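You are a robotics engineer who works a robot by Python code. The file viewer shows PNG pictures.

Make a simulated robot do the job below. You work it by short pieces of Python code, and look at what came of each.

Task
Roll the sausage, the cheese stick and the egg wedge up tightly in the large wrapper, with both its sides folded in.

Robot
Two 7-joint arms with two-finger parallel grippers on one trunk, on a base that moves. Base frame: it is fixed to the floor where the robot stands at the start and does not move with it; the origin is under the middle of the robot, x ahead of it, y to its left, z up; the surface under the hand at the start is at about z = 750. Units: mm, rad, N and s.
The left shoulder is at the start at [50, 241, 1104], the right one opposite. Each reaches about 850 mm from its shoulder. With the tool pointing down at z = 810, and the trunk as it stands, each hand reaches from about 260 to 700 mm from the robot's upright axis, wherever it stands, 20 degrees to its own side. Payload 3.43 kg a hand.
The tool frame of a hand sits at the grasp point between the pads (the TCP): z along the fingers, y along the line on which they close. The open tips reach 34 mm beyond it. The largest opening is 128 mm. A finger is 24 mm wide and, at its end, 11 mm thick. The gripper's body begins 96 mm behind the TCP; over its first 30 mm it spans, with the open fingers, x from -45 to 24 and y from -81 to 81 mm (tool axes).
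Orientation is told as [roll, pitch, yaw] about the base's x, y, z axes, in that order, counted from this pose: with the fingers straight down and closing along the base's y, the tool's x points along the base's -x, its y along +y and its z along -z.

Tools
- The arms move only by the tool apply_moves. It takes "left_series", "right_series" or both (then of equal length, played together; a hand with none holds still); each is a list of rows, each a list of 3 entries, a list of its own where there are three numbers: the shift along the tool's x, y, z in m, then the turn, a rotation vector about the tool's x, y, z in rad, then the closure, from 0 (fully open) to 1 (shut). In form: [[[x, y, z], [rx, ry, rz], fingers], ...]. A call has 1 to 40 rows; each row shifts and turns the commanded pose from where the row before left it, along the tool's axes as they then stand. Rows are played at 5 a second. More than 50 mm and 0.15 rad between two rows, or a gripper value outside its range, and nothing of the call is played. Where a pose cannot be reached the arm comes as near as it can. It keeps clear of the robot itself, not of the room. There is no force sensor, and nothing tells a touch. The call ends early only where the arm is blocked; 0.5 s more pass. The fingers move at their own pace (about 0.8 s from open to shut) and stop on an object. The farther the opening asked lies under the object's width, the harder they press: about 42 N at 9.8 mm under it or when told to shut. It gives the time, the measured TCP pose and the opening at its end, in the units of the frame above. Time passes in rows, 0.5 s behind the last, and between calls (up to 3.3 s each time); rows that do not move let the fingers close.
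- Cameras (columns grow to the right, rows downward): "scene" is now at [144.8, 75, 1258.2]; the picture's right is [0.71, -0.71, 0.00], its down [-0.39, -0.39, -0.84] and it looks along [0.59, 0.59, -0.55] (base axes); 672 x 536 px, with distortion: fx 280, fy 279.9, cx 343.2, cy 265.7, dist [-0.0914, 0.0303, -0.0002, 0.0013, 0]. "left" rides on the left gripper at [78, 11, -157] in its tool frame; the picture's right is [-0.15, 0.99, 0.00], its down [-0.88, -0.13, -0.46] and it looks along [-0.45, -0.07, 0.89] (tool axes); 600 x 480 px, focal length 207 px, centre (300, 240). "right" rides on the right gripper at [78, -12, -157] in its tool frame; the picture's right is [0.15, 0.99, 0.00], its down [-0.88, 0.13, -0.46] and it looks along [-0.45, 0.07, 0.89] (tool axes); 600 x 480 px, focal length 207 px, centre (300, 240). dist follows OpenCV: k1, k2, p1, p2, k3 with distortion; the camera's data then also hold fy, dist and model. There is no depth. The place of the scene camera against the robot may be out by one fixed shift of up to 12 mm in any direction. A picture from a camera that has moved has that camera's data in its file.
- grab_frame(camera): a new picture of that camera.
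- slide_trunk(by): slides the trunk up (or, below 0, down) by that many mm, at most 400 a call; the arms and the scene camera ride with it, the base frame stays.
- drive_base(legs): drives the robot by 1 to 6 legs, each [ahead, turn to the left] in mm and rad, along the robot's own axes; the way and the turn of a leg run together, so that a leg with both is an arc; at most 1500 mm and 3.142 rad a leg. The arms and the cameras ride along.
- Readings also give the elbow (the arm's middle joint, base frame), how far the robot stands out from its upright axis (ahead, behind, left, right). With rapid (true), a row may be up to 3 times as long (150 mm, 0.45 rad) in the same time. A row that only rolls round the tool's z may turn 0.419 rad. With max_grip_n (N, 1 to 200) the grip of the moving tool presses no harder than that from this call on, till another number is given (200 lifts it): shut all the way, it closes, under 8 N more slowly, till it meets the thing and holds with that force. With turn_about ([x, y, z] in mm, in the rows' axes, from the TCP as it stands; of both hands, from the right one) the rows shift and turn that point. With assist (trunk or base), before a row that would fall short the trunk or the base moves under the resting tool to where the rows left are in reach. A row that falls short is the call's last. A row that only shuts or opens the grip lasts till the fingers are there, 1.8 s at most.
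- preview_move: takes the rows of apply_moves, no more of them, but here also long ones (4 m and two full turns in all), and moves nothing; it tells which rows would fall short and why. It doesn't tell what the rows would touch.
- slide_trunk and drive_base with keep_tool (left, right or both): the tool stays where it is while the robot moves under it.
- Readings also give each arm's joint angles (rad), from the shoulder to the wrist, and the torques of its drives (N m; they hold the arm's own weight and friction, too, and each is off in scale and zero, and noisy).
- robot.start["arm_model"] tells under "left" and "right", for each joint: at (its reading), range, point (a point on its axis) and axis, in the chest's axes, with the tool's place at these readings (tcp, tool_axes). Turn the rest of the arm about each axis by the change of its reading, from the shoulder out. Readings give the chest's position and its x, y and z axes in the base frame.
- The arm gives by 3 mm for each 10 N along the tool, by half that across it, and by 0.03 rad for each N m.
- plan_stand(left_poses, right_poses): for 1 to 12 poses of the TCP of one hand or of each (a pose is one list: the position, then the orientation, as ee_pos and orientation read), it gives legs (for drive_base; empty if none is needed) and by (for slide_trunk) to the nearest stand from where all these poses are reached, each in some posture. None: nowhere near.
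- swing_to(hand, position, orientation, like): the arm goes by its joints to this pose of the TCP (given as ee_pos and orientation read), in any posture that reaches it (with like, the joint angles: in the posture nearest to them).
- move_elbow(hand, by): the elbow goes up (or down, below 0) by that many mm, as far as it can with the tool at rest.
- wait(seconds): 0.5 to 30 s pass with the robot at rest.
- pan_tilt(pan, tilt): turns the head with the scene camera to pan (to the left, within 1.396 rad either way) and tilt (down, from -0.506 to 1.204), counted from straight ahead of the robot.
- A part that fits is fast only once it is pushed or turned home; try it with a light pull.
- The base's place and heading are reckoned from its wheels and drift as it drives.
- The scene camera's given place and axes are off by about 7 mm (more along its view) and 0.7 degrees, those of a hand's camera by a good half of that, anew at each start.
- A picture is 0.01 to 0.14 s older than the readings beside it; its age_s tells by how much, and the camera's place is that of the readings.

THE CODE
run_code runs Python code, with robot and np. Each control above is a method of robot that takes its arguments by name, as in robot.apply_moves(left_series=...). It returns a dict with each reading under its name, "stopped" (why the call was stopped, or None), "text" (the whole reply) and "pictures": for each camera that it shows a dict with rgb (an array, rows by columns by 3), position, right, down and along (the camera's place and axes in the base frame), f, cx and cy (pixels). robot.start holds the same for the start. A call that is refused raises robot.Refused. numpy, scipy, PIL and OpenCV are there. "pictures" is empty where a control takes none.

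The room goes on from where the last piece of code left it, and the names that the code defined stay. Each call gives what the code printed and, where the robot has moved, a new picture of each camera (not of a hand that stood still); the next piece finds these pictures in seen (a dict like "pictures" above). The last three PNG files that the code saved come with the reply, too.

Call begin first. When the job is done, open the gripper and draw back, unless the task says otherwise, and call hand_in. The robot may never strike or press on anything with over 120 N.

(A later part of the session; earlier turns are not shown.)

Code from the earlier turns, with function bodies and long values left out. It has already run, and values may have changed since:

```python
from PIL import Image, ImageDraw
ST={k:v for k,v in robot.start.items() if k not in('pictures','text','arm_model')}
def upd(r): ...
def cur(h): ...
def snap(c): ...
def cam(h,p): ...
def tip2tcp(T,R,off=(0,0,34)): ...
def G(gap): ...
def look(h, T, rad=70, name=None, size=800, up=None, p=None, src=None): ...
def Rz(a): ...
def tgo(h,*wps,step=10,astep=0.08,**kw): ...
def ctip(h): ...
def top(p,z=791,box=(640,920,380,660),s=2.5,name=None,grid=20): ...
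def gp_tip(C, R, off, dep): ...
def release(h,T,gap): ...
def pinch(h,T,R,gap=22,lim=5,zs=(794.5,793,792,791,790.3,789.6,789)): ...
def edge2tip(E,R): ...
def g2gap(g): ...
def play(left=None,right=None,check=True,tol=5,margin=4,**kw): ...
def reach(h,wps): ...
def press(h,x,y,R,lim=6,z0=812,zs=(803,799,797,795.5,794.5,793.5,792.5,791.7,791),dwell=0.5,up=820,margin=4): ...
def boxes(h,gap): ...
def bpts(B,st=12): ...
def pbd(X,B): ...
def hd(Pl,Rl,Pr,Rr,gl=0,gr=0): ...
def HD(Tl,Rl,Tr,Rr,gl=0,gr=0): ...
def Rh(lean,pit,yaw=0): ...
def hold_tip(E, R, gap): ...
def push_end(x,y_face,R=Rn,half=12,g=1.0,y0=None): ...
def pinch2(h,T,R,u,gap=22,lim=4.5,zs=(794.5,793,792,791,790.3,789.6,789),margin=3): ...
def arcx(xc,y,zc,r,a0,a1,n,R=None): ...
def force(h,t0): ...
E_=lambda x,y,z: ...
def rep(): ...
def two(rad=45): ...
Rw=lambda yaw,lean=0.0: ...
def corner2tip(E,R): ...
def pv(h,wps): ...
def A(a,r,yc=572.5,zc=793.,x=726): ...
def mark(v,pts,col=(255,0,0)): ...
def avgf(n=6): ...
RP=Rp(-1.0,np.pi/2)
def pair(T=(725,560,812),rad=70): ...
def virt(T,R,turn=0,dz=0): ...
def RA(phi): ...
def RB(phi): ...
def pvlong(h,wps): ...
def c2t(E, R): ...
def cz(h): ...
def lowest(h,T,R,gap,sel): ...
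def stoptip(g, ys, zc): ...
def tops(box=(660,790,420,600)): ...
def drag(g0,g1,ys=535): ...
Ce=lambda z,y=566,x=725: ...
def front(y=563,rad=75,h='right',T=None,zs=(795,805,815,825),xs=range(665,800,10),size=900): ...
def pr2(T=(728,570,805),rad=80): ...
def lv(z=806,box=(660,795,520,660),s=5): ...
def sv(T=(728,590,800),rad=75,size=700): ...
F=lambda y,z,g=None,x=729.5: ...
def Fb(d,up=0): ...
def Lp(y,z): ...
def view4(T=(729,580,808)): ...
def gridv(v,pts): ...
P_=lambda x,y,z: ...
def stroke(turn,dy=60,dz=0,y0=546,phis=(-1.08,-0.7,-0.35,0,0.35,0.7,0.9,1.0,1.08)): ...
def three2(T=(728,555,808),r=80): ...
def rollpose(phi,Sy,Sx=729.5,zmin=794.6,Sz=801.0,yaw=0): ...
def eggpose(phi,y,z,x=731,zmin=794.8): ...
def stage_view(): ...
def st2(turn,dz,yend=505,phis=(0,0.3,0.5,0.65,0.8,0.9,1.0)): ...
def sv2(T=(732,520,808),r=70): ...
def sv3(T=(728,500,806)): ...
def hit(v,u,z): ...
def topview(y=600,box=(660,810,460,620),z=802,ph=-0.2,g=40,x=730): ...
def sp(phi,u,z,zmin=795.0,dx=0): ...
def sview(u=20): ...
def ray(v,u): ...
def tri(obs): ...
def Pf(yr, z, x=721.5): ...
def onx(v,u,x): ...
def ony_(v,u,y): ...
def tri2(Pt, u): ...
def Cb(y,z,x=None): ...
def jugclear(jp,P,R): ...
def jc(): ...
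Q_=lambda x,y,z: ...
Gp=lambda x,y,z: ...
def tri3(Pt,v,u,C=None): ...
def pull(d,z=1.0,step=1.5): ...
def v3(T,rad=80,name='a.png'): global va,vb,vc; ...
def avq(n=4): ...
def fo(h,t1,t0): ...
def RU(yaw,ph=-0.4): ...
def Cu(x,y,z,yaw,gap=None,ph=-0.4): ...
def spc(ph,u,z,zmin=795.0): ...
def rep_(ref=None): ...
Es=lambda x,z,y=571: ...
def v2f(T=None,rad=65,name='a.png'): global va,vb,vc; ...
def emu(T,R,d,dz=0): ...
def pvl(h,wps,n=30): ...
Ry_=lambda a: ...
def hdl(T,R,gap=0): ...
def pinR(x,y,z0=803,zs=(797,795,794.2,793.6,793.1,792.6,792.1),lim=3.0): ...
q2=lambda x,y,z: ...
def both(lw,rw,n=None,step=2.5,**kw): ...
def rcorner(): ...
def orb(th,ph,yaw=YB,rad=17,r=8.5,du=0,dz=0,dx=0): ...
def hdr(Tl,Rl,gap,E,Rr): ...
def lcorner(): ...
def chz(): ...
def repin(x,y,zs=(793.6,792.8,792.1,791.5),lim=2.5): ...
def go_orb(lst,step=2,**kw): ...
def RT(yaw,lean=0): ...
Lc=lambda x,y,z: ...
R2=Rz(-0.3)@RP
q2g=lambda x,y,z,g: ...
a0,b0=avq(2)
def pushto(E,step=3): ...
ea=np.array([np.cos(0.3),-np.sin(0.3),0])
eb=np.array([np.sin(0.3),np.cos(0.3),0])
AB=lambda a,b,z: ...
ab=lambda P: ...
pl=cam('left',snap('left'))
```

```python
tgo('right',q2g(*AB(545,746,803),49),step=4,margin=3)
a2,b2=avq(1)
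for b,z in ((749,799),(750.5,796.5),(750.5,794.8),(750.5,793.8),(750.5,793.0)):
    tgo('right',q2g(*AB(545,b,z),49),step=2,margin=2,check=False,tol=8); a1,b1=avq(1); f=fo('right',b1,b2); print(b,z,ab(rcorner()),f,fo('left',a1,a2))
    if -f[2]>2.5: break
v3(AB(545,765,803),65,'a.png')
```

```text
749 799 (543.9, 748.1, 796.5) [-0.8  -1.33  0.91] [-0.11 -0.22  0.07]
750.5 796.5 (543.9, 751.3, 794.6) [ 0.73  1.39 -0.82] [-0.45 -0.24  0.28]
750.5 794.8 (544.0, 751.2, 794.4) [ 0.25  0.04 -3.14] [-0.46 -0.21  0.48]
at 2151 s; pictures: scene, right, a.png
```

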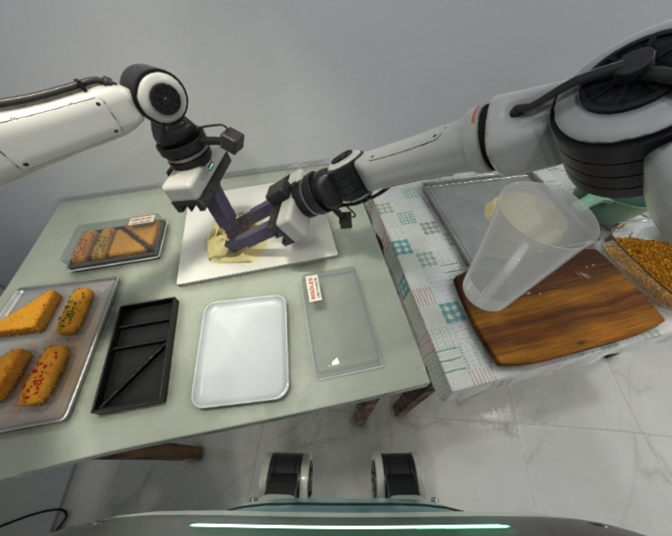

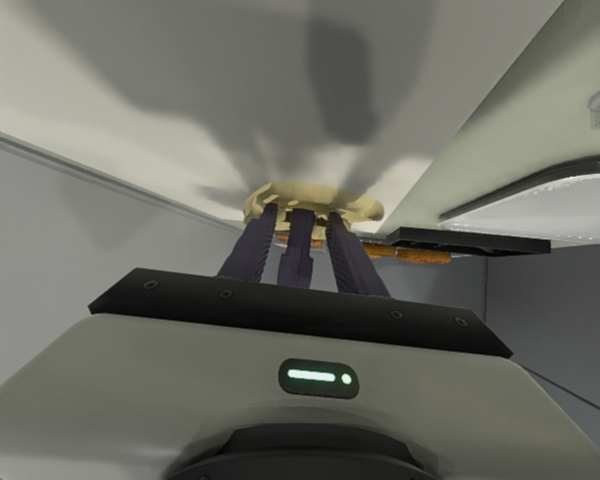

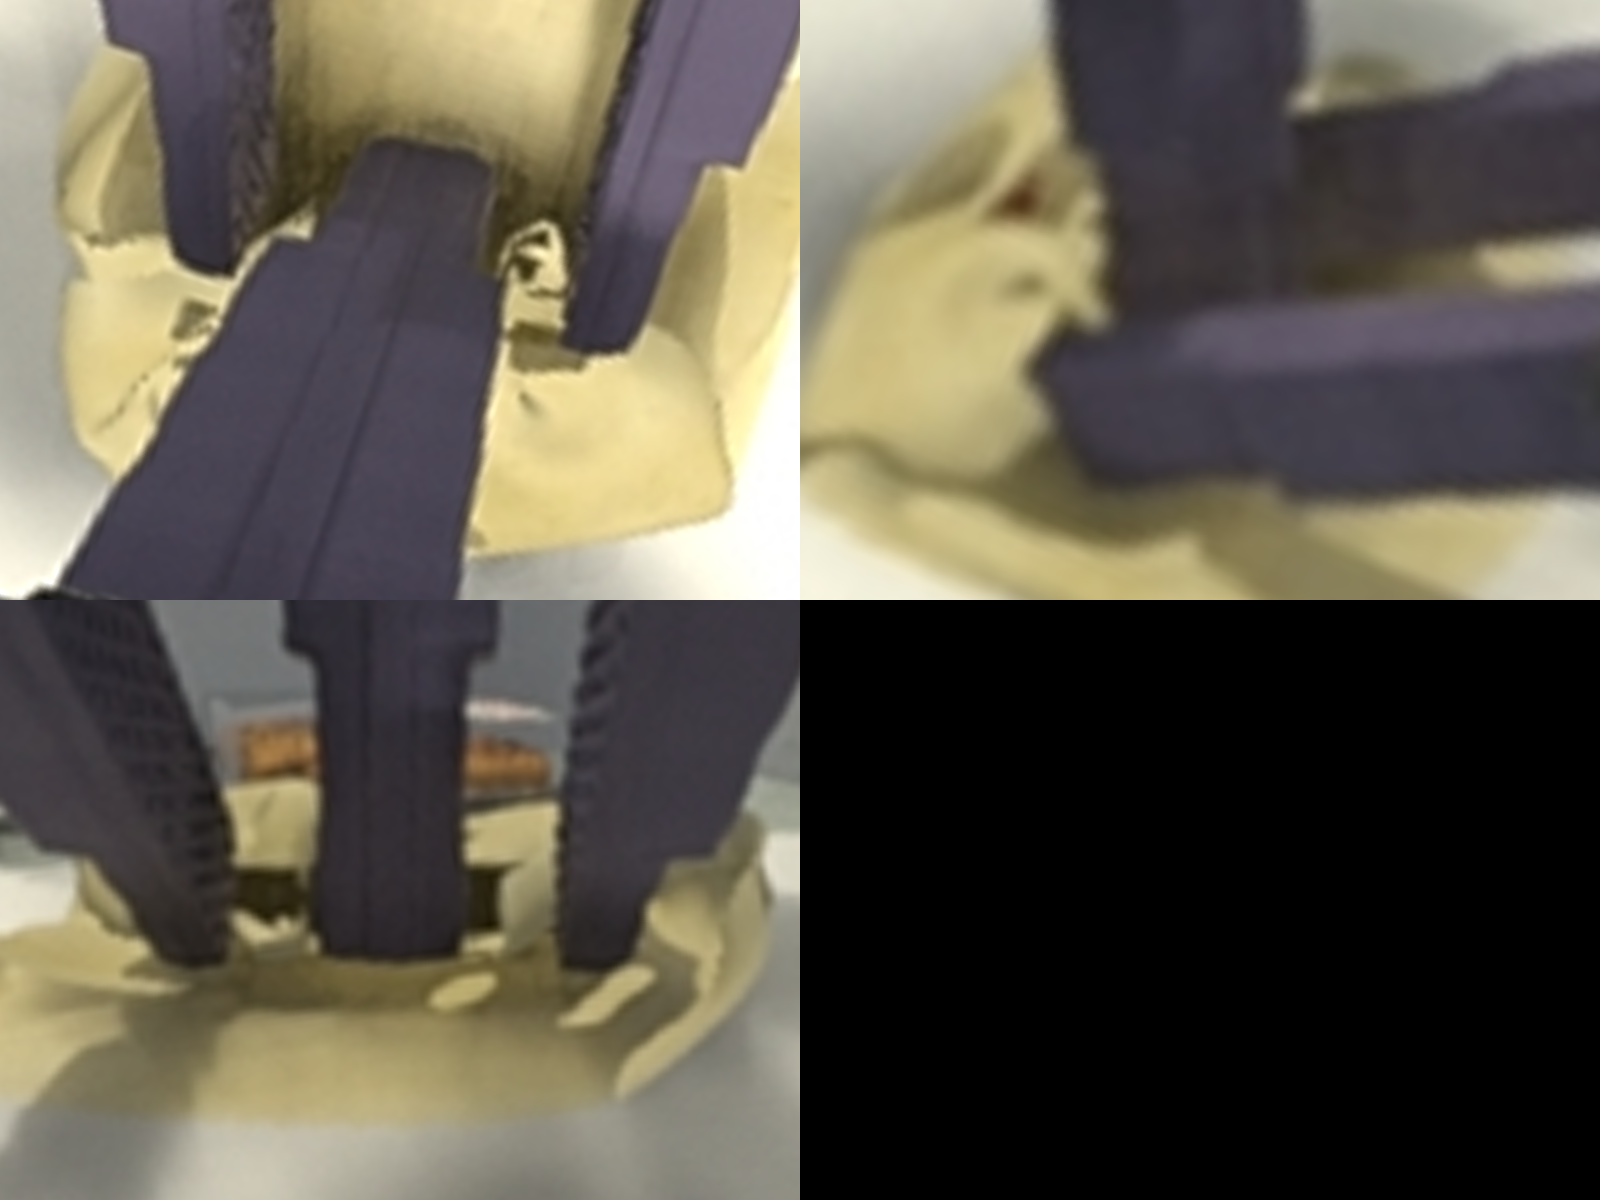

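```python
tgo('left',Lc(*AB(545,762,795.5)),Lc(*AB(545,759,798)),Lc(*AB(545,756,806)),step=2,margin=2,check=False,tol=8)
tgo('left',Lc(*AB(545,756,845)),step=8,margin=2)
def topv(a=545,b=800,z=808,box=(680,830,500,640),ph=-0.2,g=50,h=856):
    tgo('left',(AB(a,b,h),Rz(-0.3)@RB(ph),G(g)),step=12,max_grip_n=200)
    pl=cam('left',snap('left')); top(pl,z,box,5.5,None,10).save('b.png'); print(np.round(pl['position']))
    return pl
pl=topv(545,830)
v3(AB(545,775,805),70,'a.png')
```

```text
[ 742.  595. 1065.]
at 2161 s; pictures: scene, left, b.png, a.png
```

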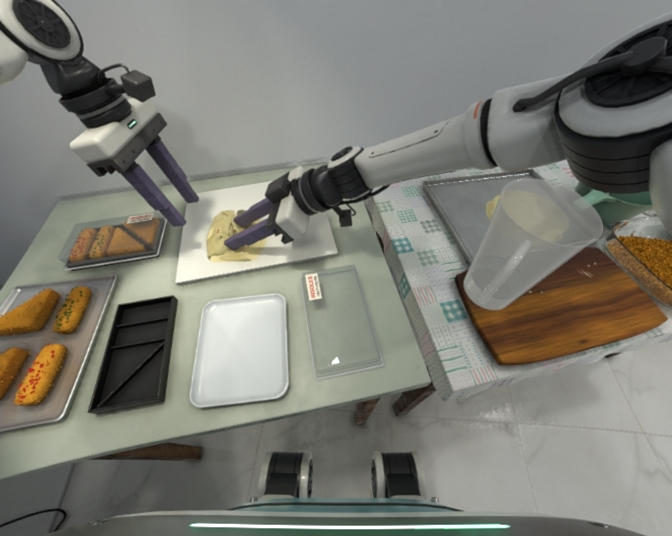

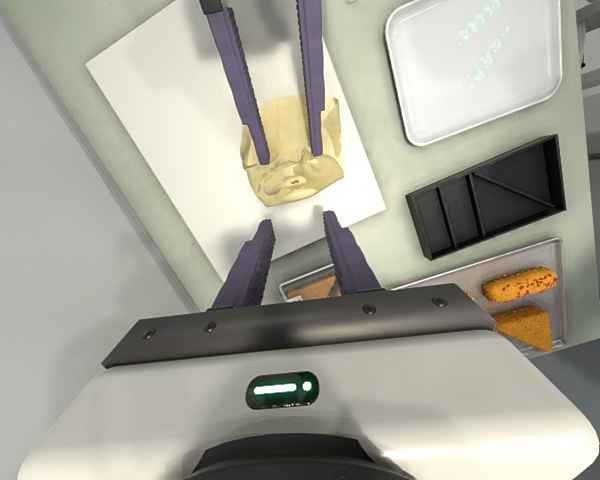

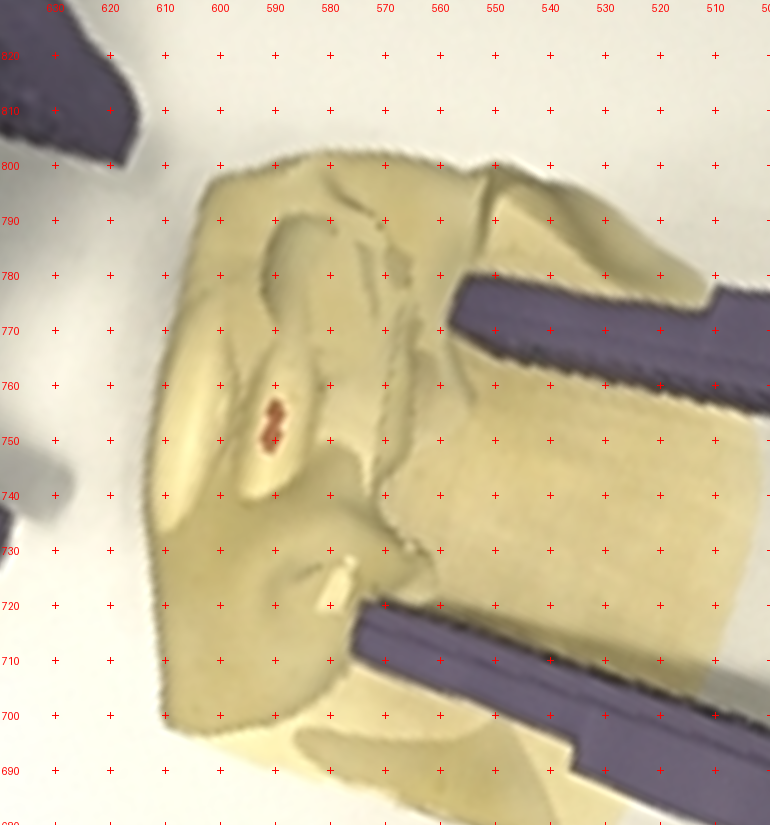

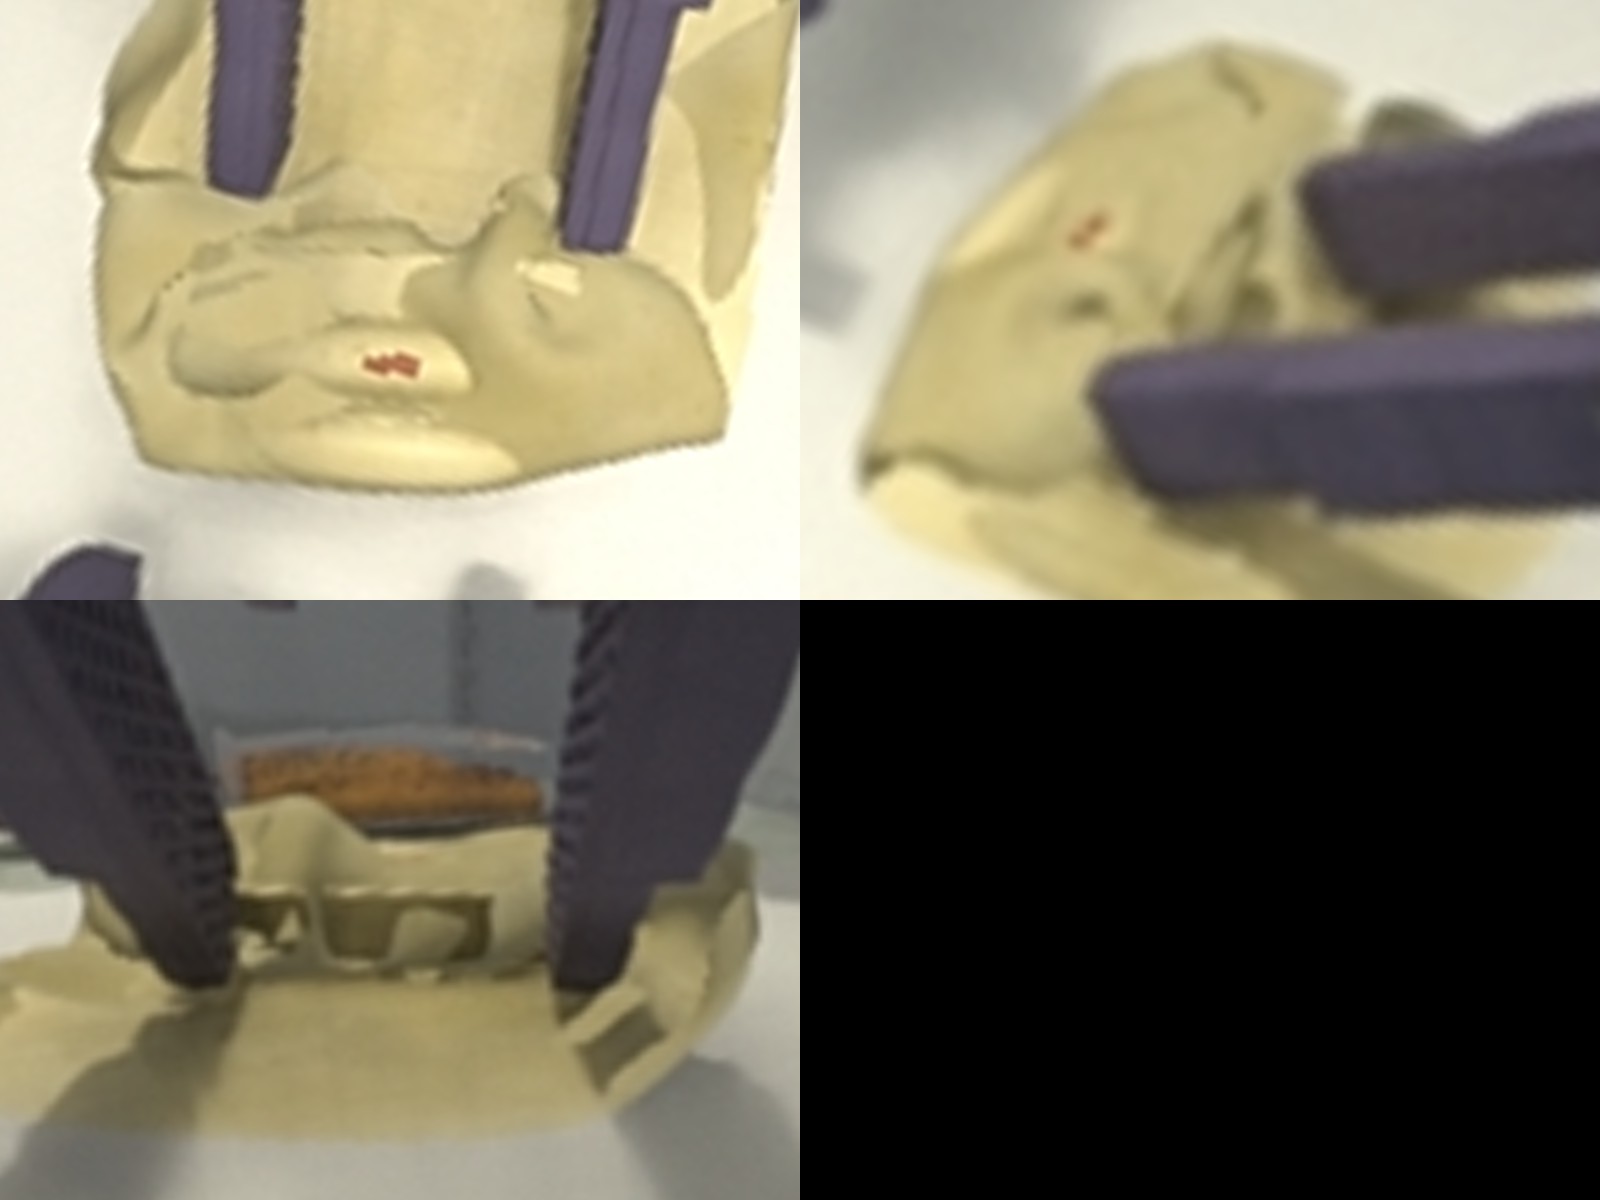

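```python
yw=-0.18
ea2=np.array([np.cos(yw),np.sin(yw),0]); eb2=np.array([-np.sin(yw),np.cos(yw),0]); ez=np.array([0,0,1.])
Cc=np.array([753.2,574.3,801.0])   # cheese axis, middle of pair
for ph in (-1.0,-0.95,-0.9):
    R=Rz(yw)@RB(ph)
    for db,dz in ((0,4),(2,4),(4,4)):
        T=Cc+db*eb2+dz*ez
        print(ph,db,dz,[float(round(hd(tip2tcp(T,R),R,*cur('right'),g,49),1)) for g in (125,72)],np.round(lowest('left',T,R,125,lambda X:(X[:,1]>700)&(X[:,0]>730))),np.round(lowest('left',T,R,72,lambda X:X[:,1]<700),1))
R=Rz(yw)@RB(-1.0); print(pvl('left',[(Cc+[0,0,50],R,G(125)),(Cc+[0,0,5],R,G(125))]))
```

```text
-1.0 0 4 [20.4, -2.1] [804. 701. 837.] [801.1 572.2 794.9]
-1.0 2 4 [20.7, -1.0] [819. 700. 837.] [801.5 574.1 794.9]
-1.0 4 4 [20.9, 0.4] [827. 701. 837.] [801.8 576.1 794.9]
-0.95 0 4 [20.4, -2.2] [796. 701. 844.] [801.2 572.7 795.2]
-0.95 2 4 [20.6, -1.1] [804. 701. 844.] [801.5 574.6 795.2]
-0.95 4 4 [20.9, 0.1] [819. 700. 844.] [801.9 576.6 795.2]
-0.9 0 4 [20.3, -2.6] [780. 701. 851.] [801.3 573.1 795.6]
-0.9 2 4 [20.6, -1.3] [796. 701. 851.] [801.6 575.1 795.6]
-0.9 4 4 [20.8, 0.1] [804. 701. 851.] [802.  577.1 795.6]
8 rows: every row is in reach
at 2165 s; pictures: scene
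```

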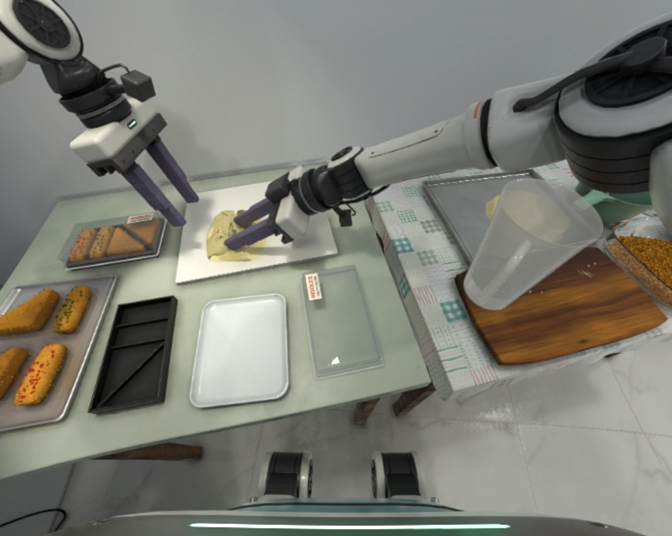

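```python
top(pl,795,(660,820,480,630),5.5,None,10).save('b.png')
vs=look('scene',(738,545,798),80); Image.fromarray(vs['rgb']).save('a.png')
```

```text
at 2168 s; pictures: b.png, a.png
```

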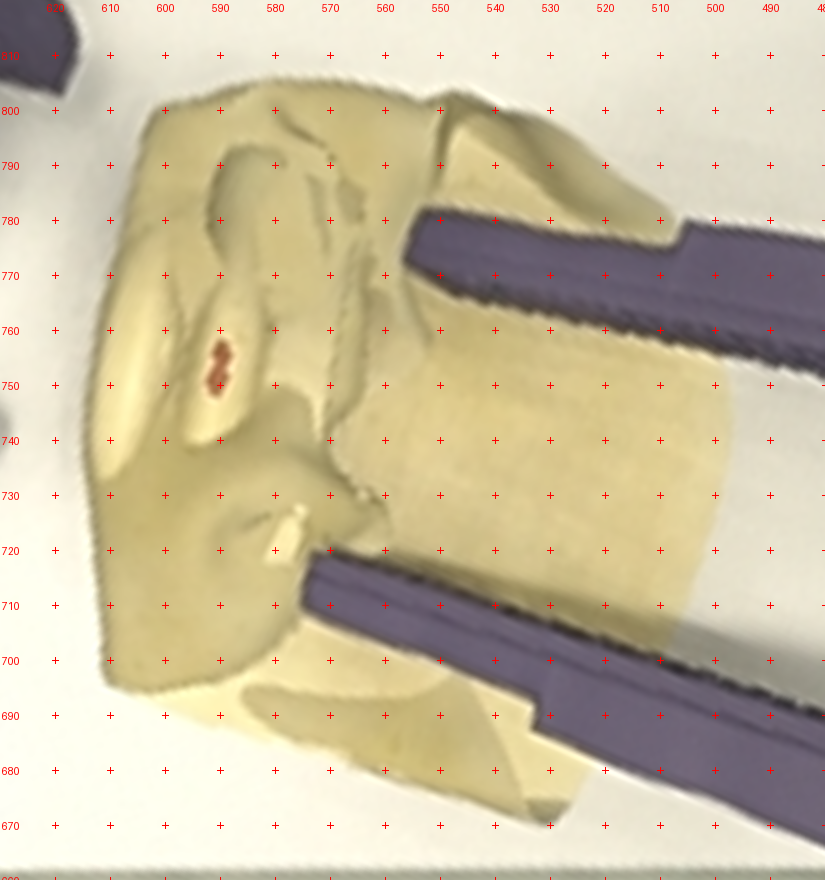

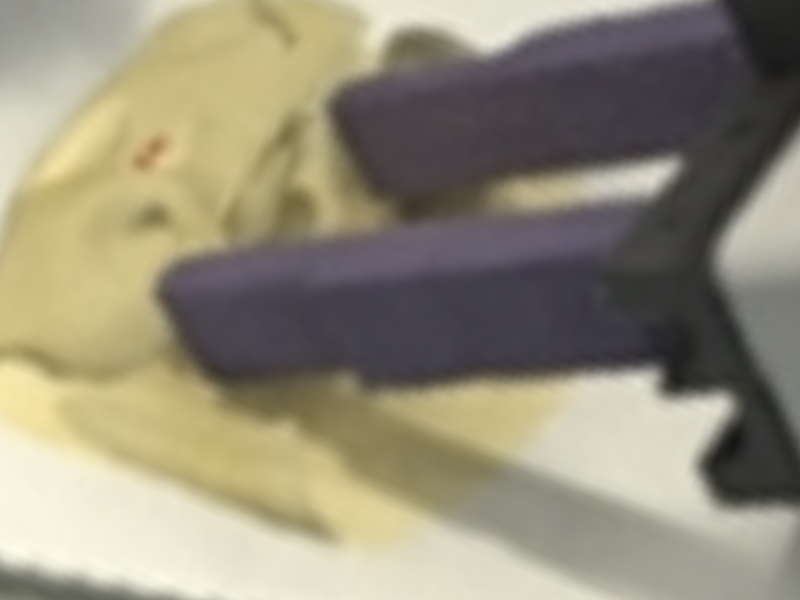

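```python
Rl=Rz(-0.2)@RB(0.08)
print([float(round(hd(tip2tcp(Lc(756,588,z)[0],Rl),Rl,*cur('right'),0,49),1)) for z in (840,820,812)])
tgo('left',Lc(756,600,850),Lc(756,588,824),step=8,max_grip_n=200)
a0,b0=avq(2)
for z in (818,815,813,811.5,810,808.8,807.6,806.5):
    tgo('left',Lc(756,588,z),step=2,check=False,tol=8); a1,b1=avq(1); f=fo('left',a1,a0); print(z,lcorner(),f)
    if -f[2]>2: break
v3((752,580,806),65,'a.png')
```

```text
[35.2, 25.3, 24.5]
818 [756.2 587.3 818.8] [-0.13 -0.4   0.09]
815 [756.3 587.  815.3] [-0.11  0.23 -0.05]
813 [756.  587.2 814.1] [-0.22 -0.04  0.01]
811.5 [756.7 587.4 810.8] [-0.16  0.13  0.09]
810 [756.1 587.8 810. ] [-0.08 -0.62 -0.29]
808.8 [756.3 587.7 810.3] [-0.31  0.19 -0.19]
807.6 [756.3 587.2 808.8] [-0.52  0.19 -2.16]
at 2182 s; pictures: scene, left, a.png
```

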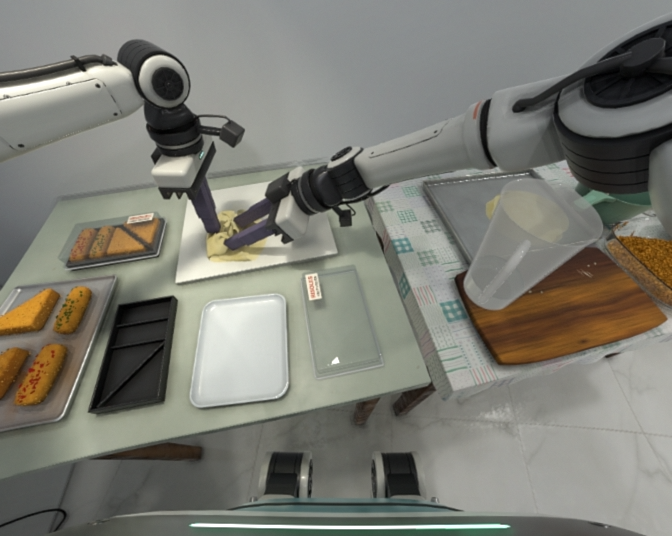

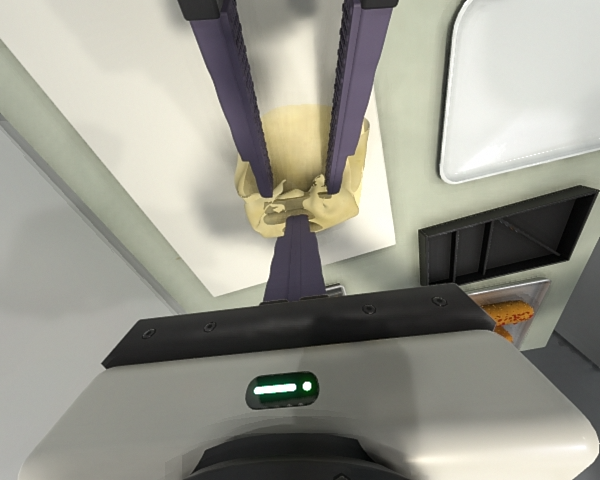

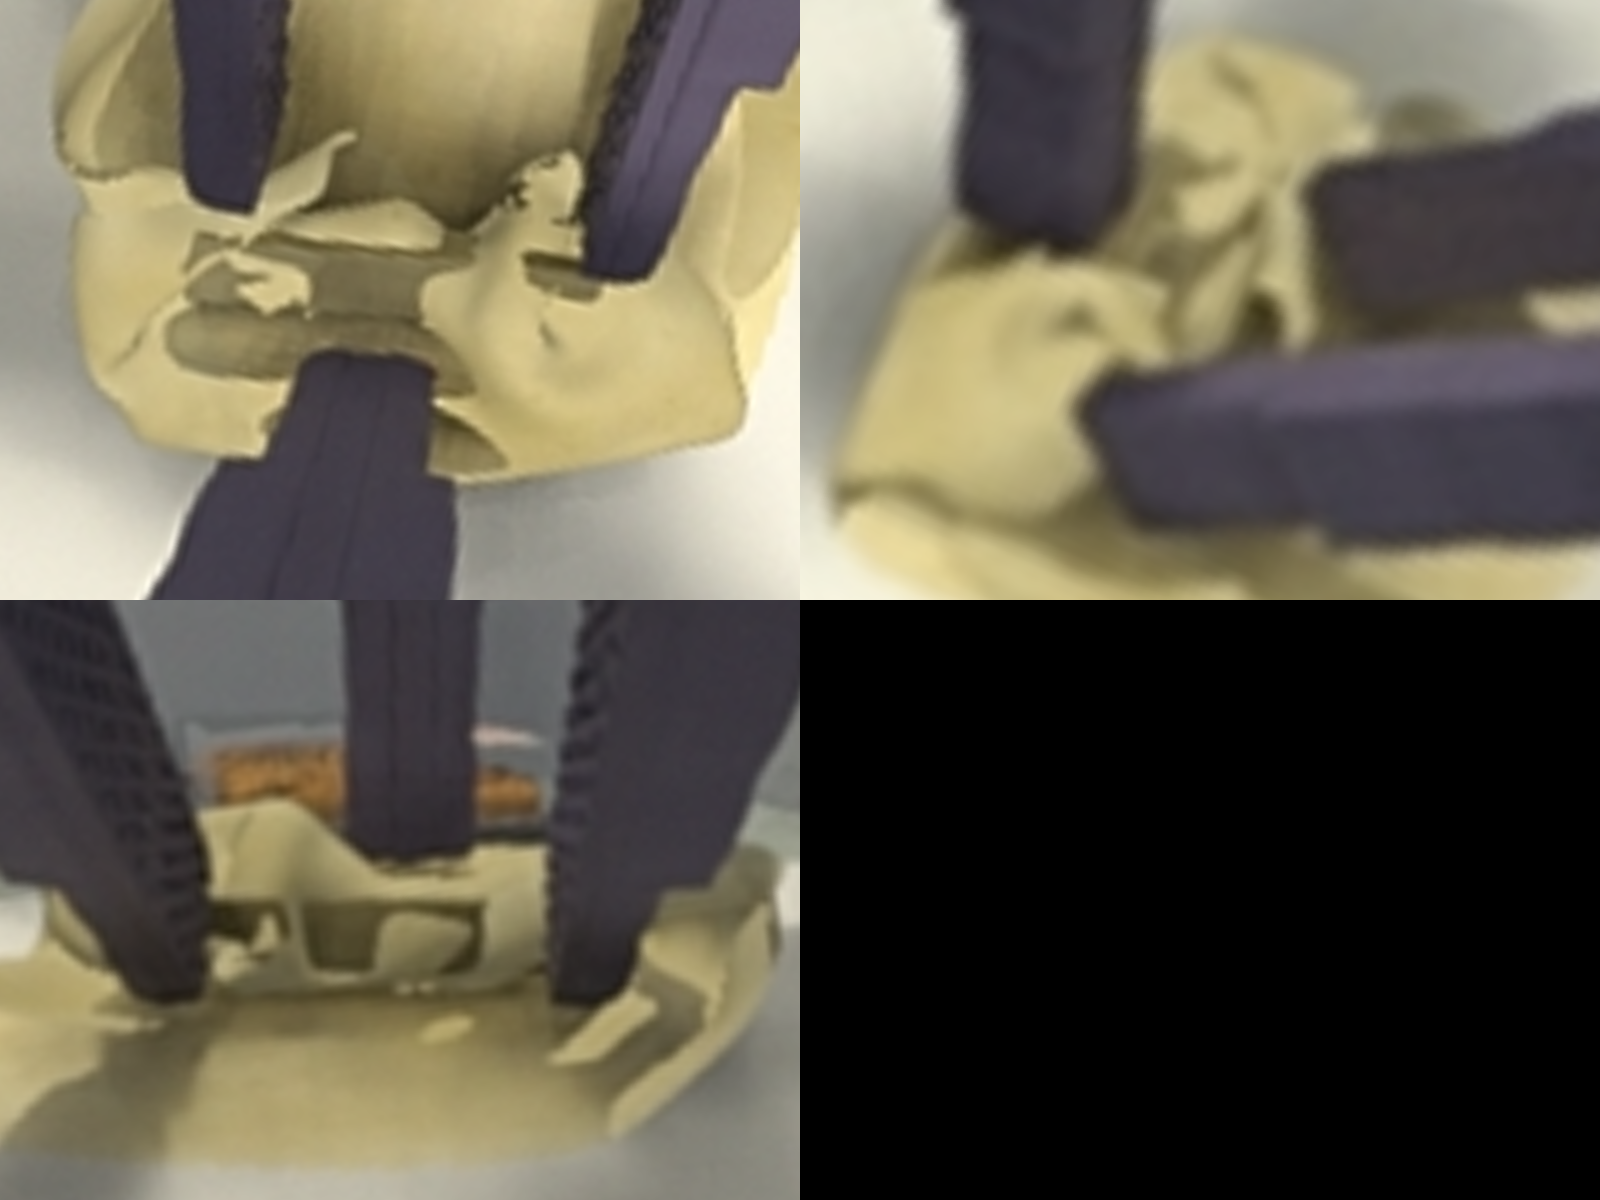

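```python
tgo('right',q2g(*AB(544.5,749,797.5),49),q2g(*AB(544.5,740,803),49),q2g(*AB(544.5,712,812),49),step=3,margin=2)
print(ab(rcorner()))
v3((748,565,803),70,'a.png')
pl=cam('left',snap('left')); top(pl,797,(660,820,480,630),5.5,None,10).save('b.png'); print(pl['position'])
```

```text
(543.7, 712.7, 808.5)
[729.091 505.802 998.306]
at 2187 s; pictures: scene, right, a.png, b.png
```

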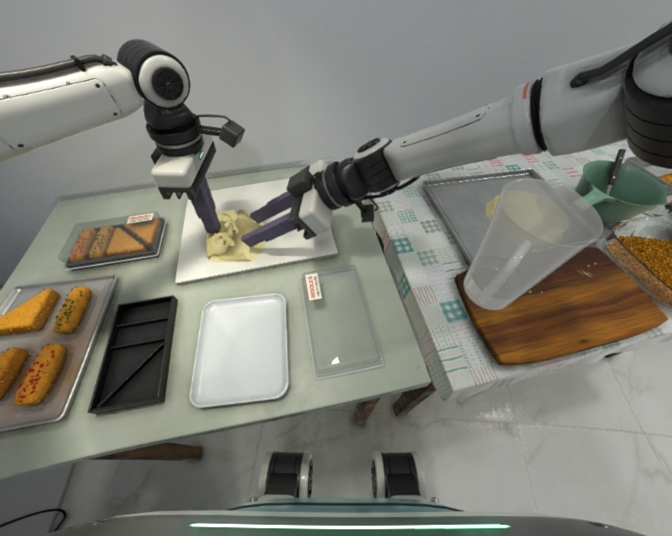

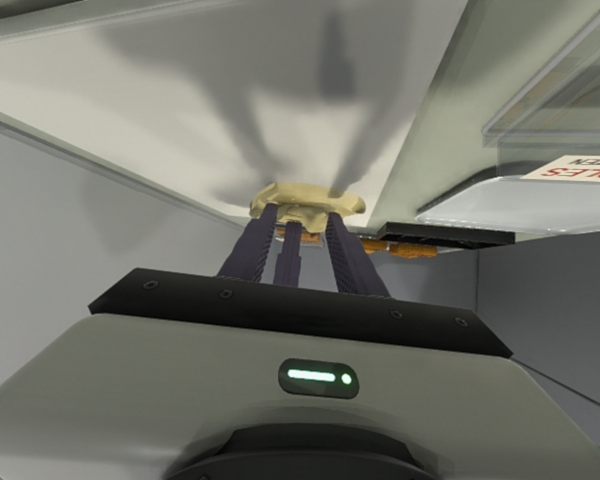

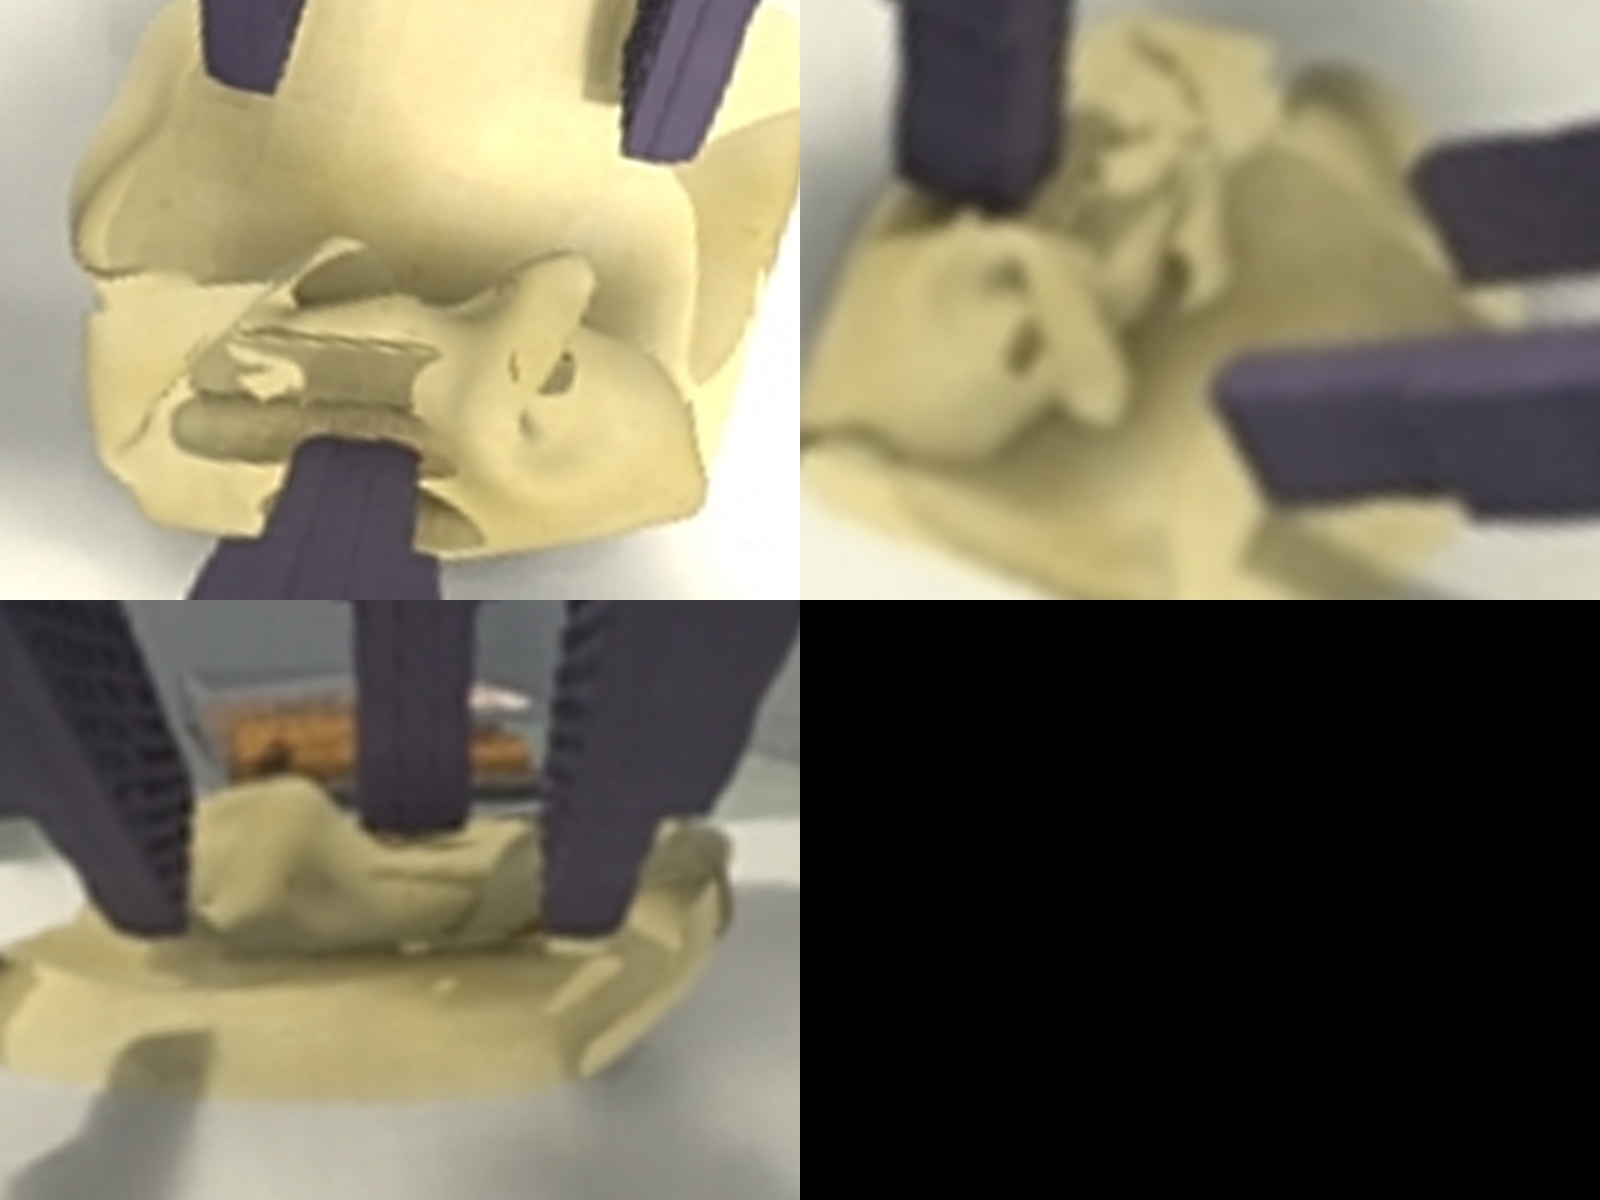

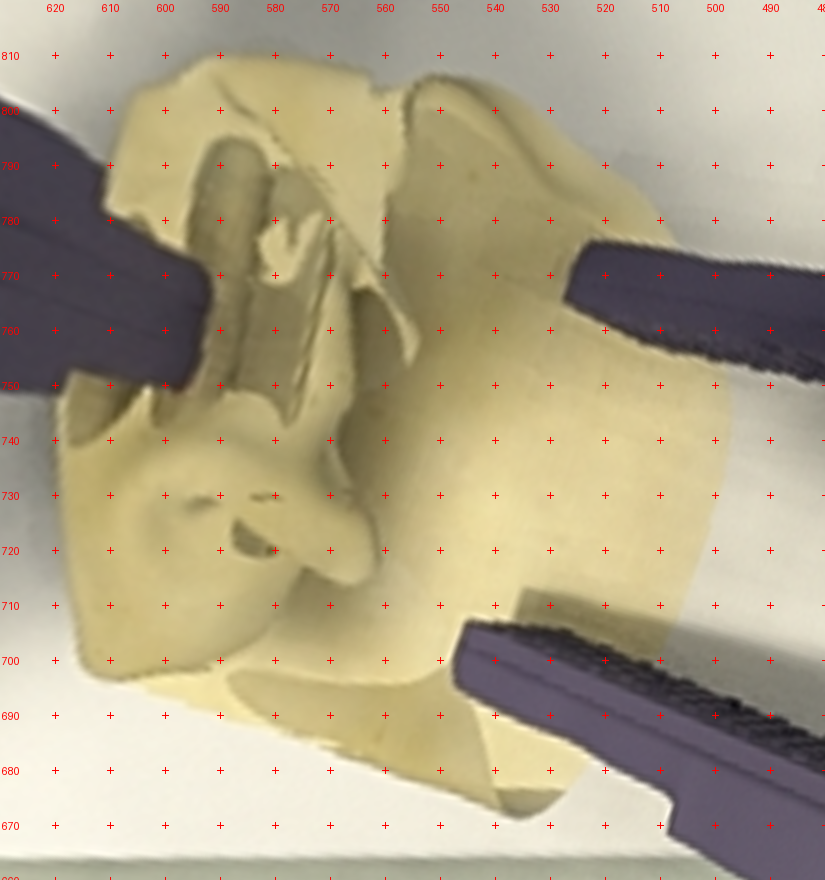

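```python
tgo('left',Lc(756,588,806.8),step=2,check=False,tol=8); a1,b1=avq(1); print(lcorner(),fo('left',a1,a0))
R2=Rz(-0.2)@RP
print(pvl('right',[q2g(*AB(547,715,826),49),q2g(*AB(547,715,826),126),q2g(*AB(547,735,826),126),q2g(*AB(547,735,800),126),q2g(*AB(546,735,798),64)]))
tgo('right',q2g(*AB(547,712,828),49),step=5,max_grip_n=200)
tgo('right',q2g(*AB(547,715,828),126),q2g(*AB(547,734,826),126),step=5)
upd(robot.wait(seconds=0.5))
tgo('right',q2g(*AB(547,734,808),126),step=4)
print(ab(rcorner()),jc()[0],ST['right_finger_gap'])
v3((742,555,803),85,'a.png')
pl=cam('left',snap('left')); top(pl,800,(660,820,480,630),5.5,None,10).save('b.png')
```

```text
[756.4 587.1 808.6] [-0.04 -0.26 -3.86]
5 rows: every row is in reach
(547.9, 732.8, 804.9) (61, 106) 125.6
at 2197 s; pictures: scene, right, a.png, b.png
```

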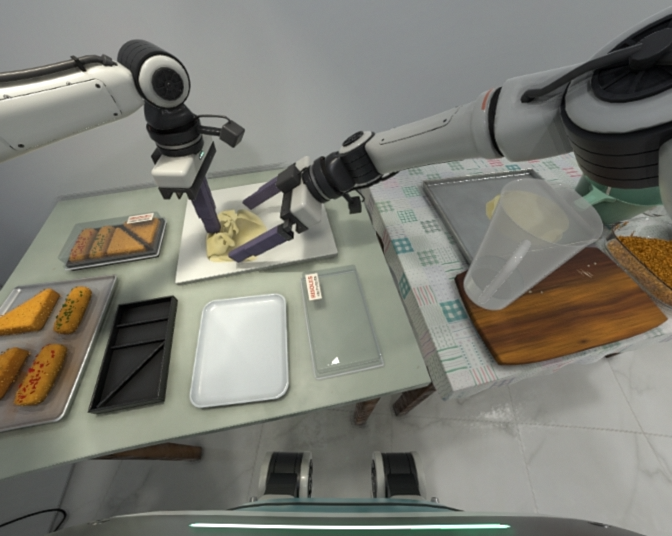

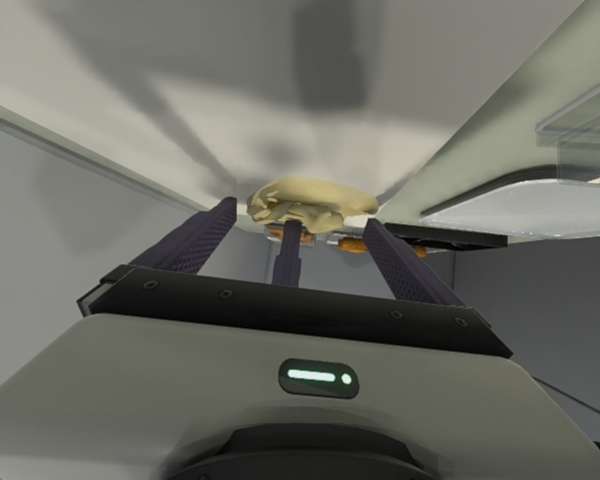

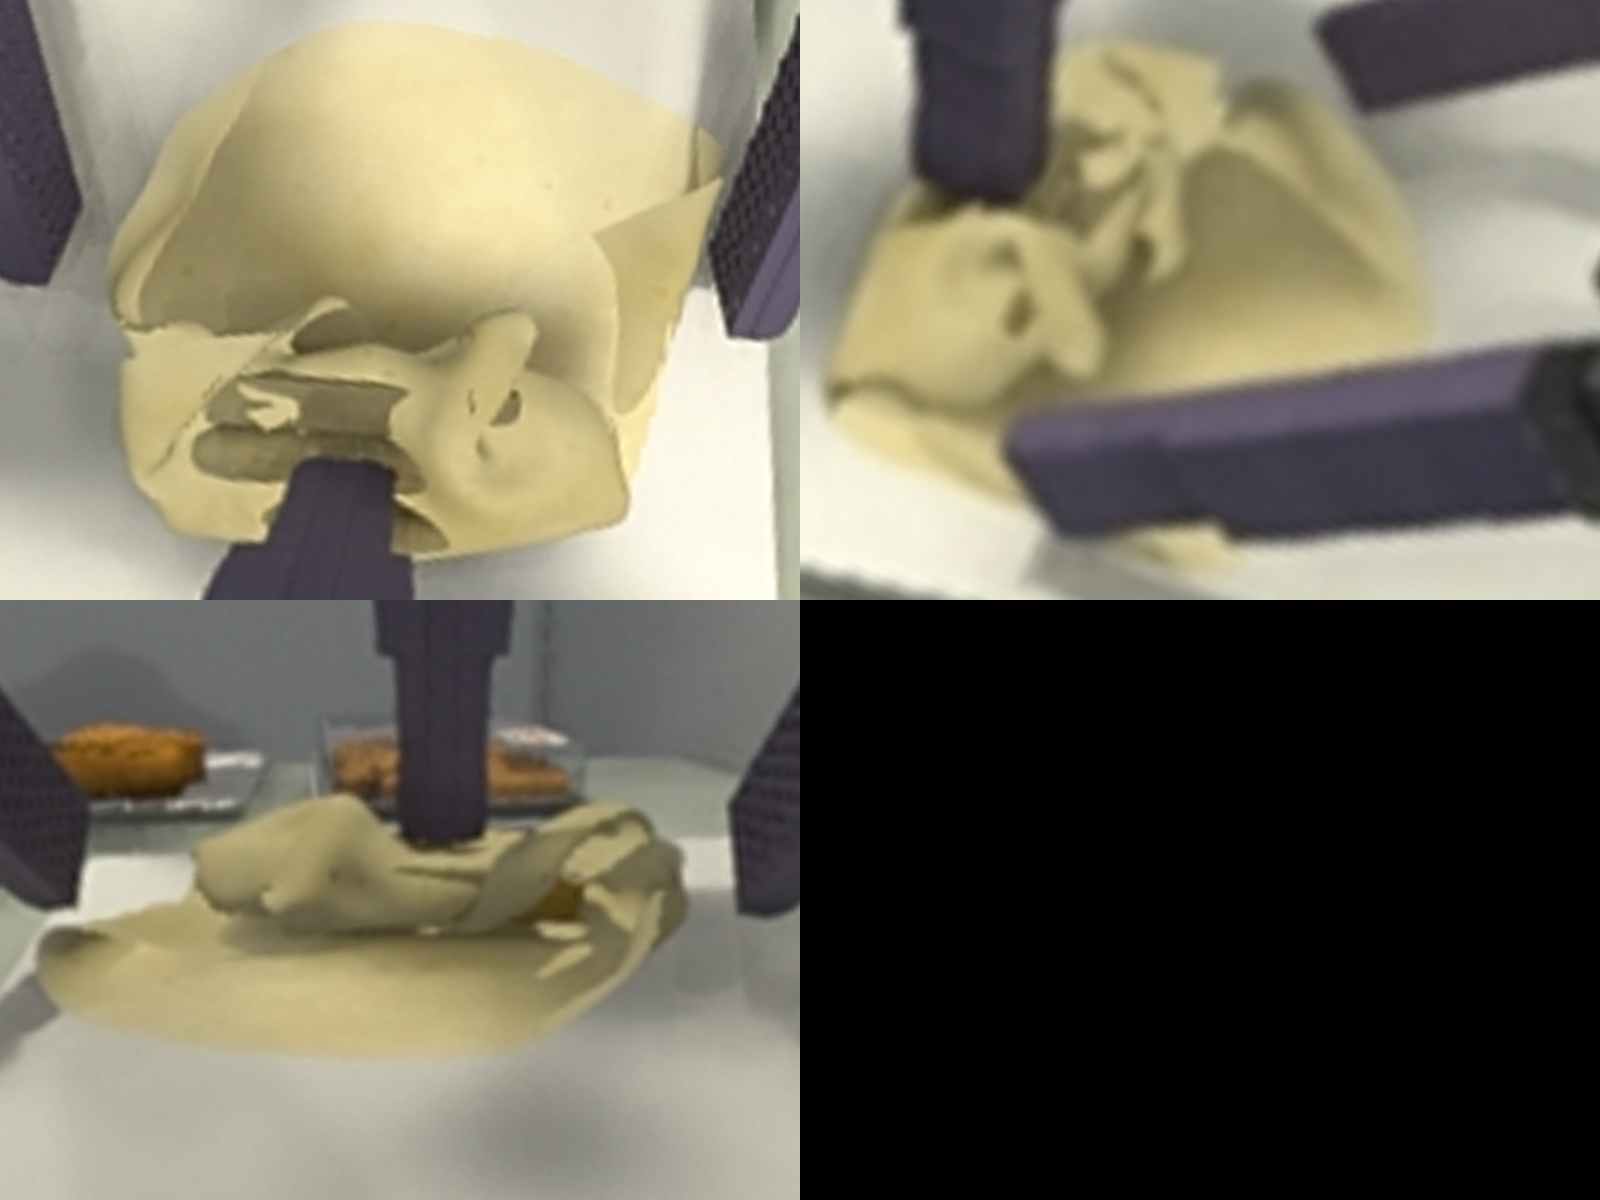

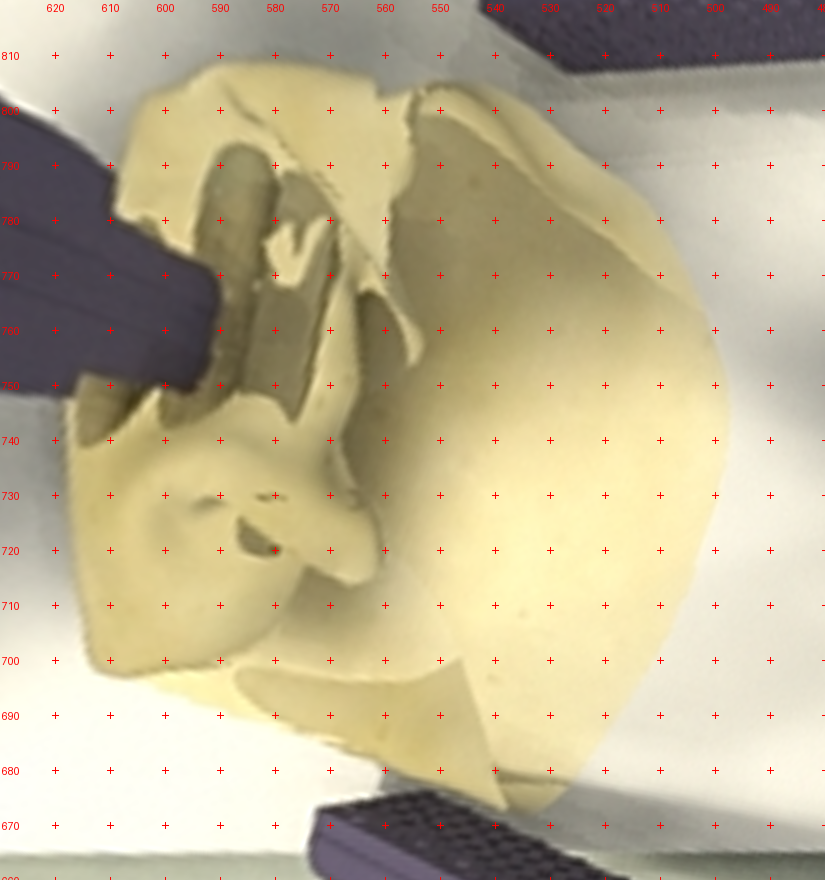

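```python
a0r,b0=avq(1)
tgo('right',q2g(*AB(547,735,801.5),126),step=3); print(ab(rcorner()))
tgo('right',q2g(*AB(545,736,801),110),q2g(*AB(543,737,800.5),96),step=1.0,max_grip_n=200); upd(robot.wait(seconds=0.5)); print(ab(rcorner()),ST['right_finger_gap'])
v3((742,555,803),85,'b.png')
tgo('right',q2g(*AB(541.5,737,800),84),q2g(*AB(540,737,799.5),72),step=0.8); upd(robot.wait(seconds=0.5)); print(ab(rcorner()),ST['right_finger_gap'])
v3((742,555,803),85,'a.png')
```

```text
(547.0, 734.8, 798.5)
(543.6, 736.7, 797.7) 96.1
(540.6, 738.4, 796.9) 72.0
at 2204 s; pictures: scene, right, b.png, a.png
```

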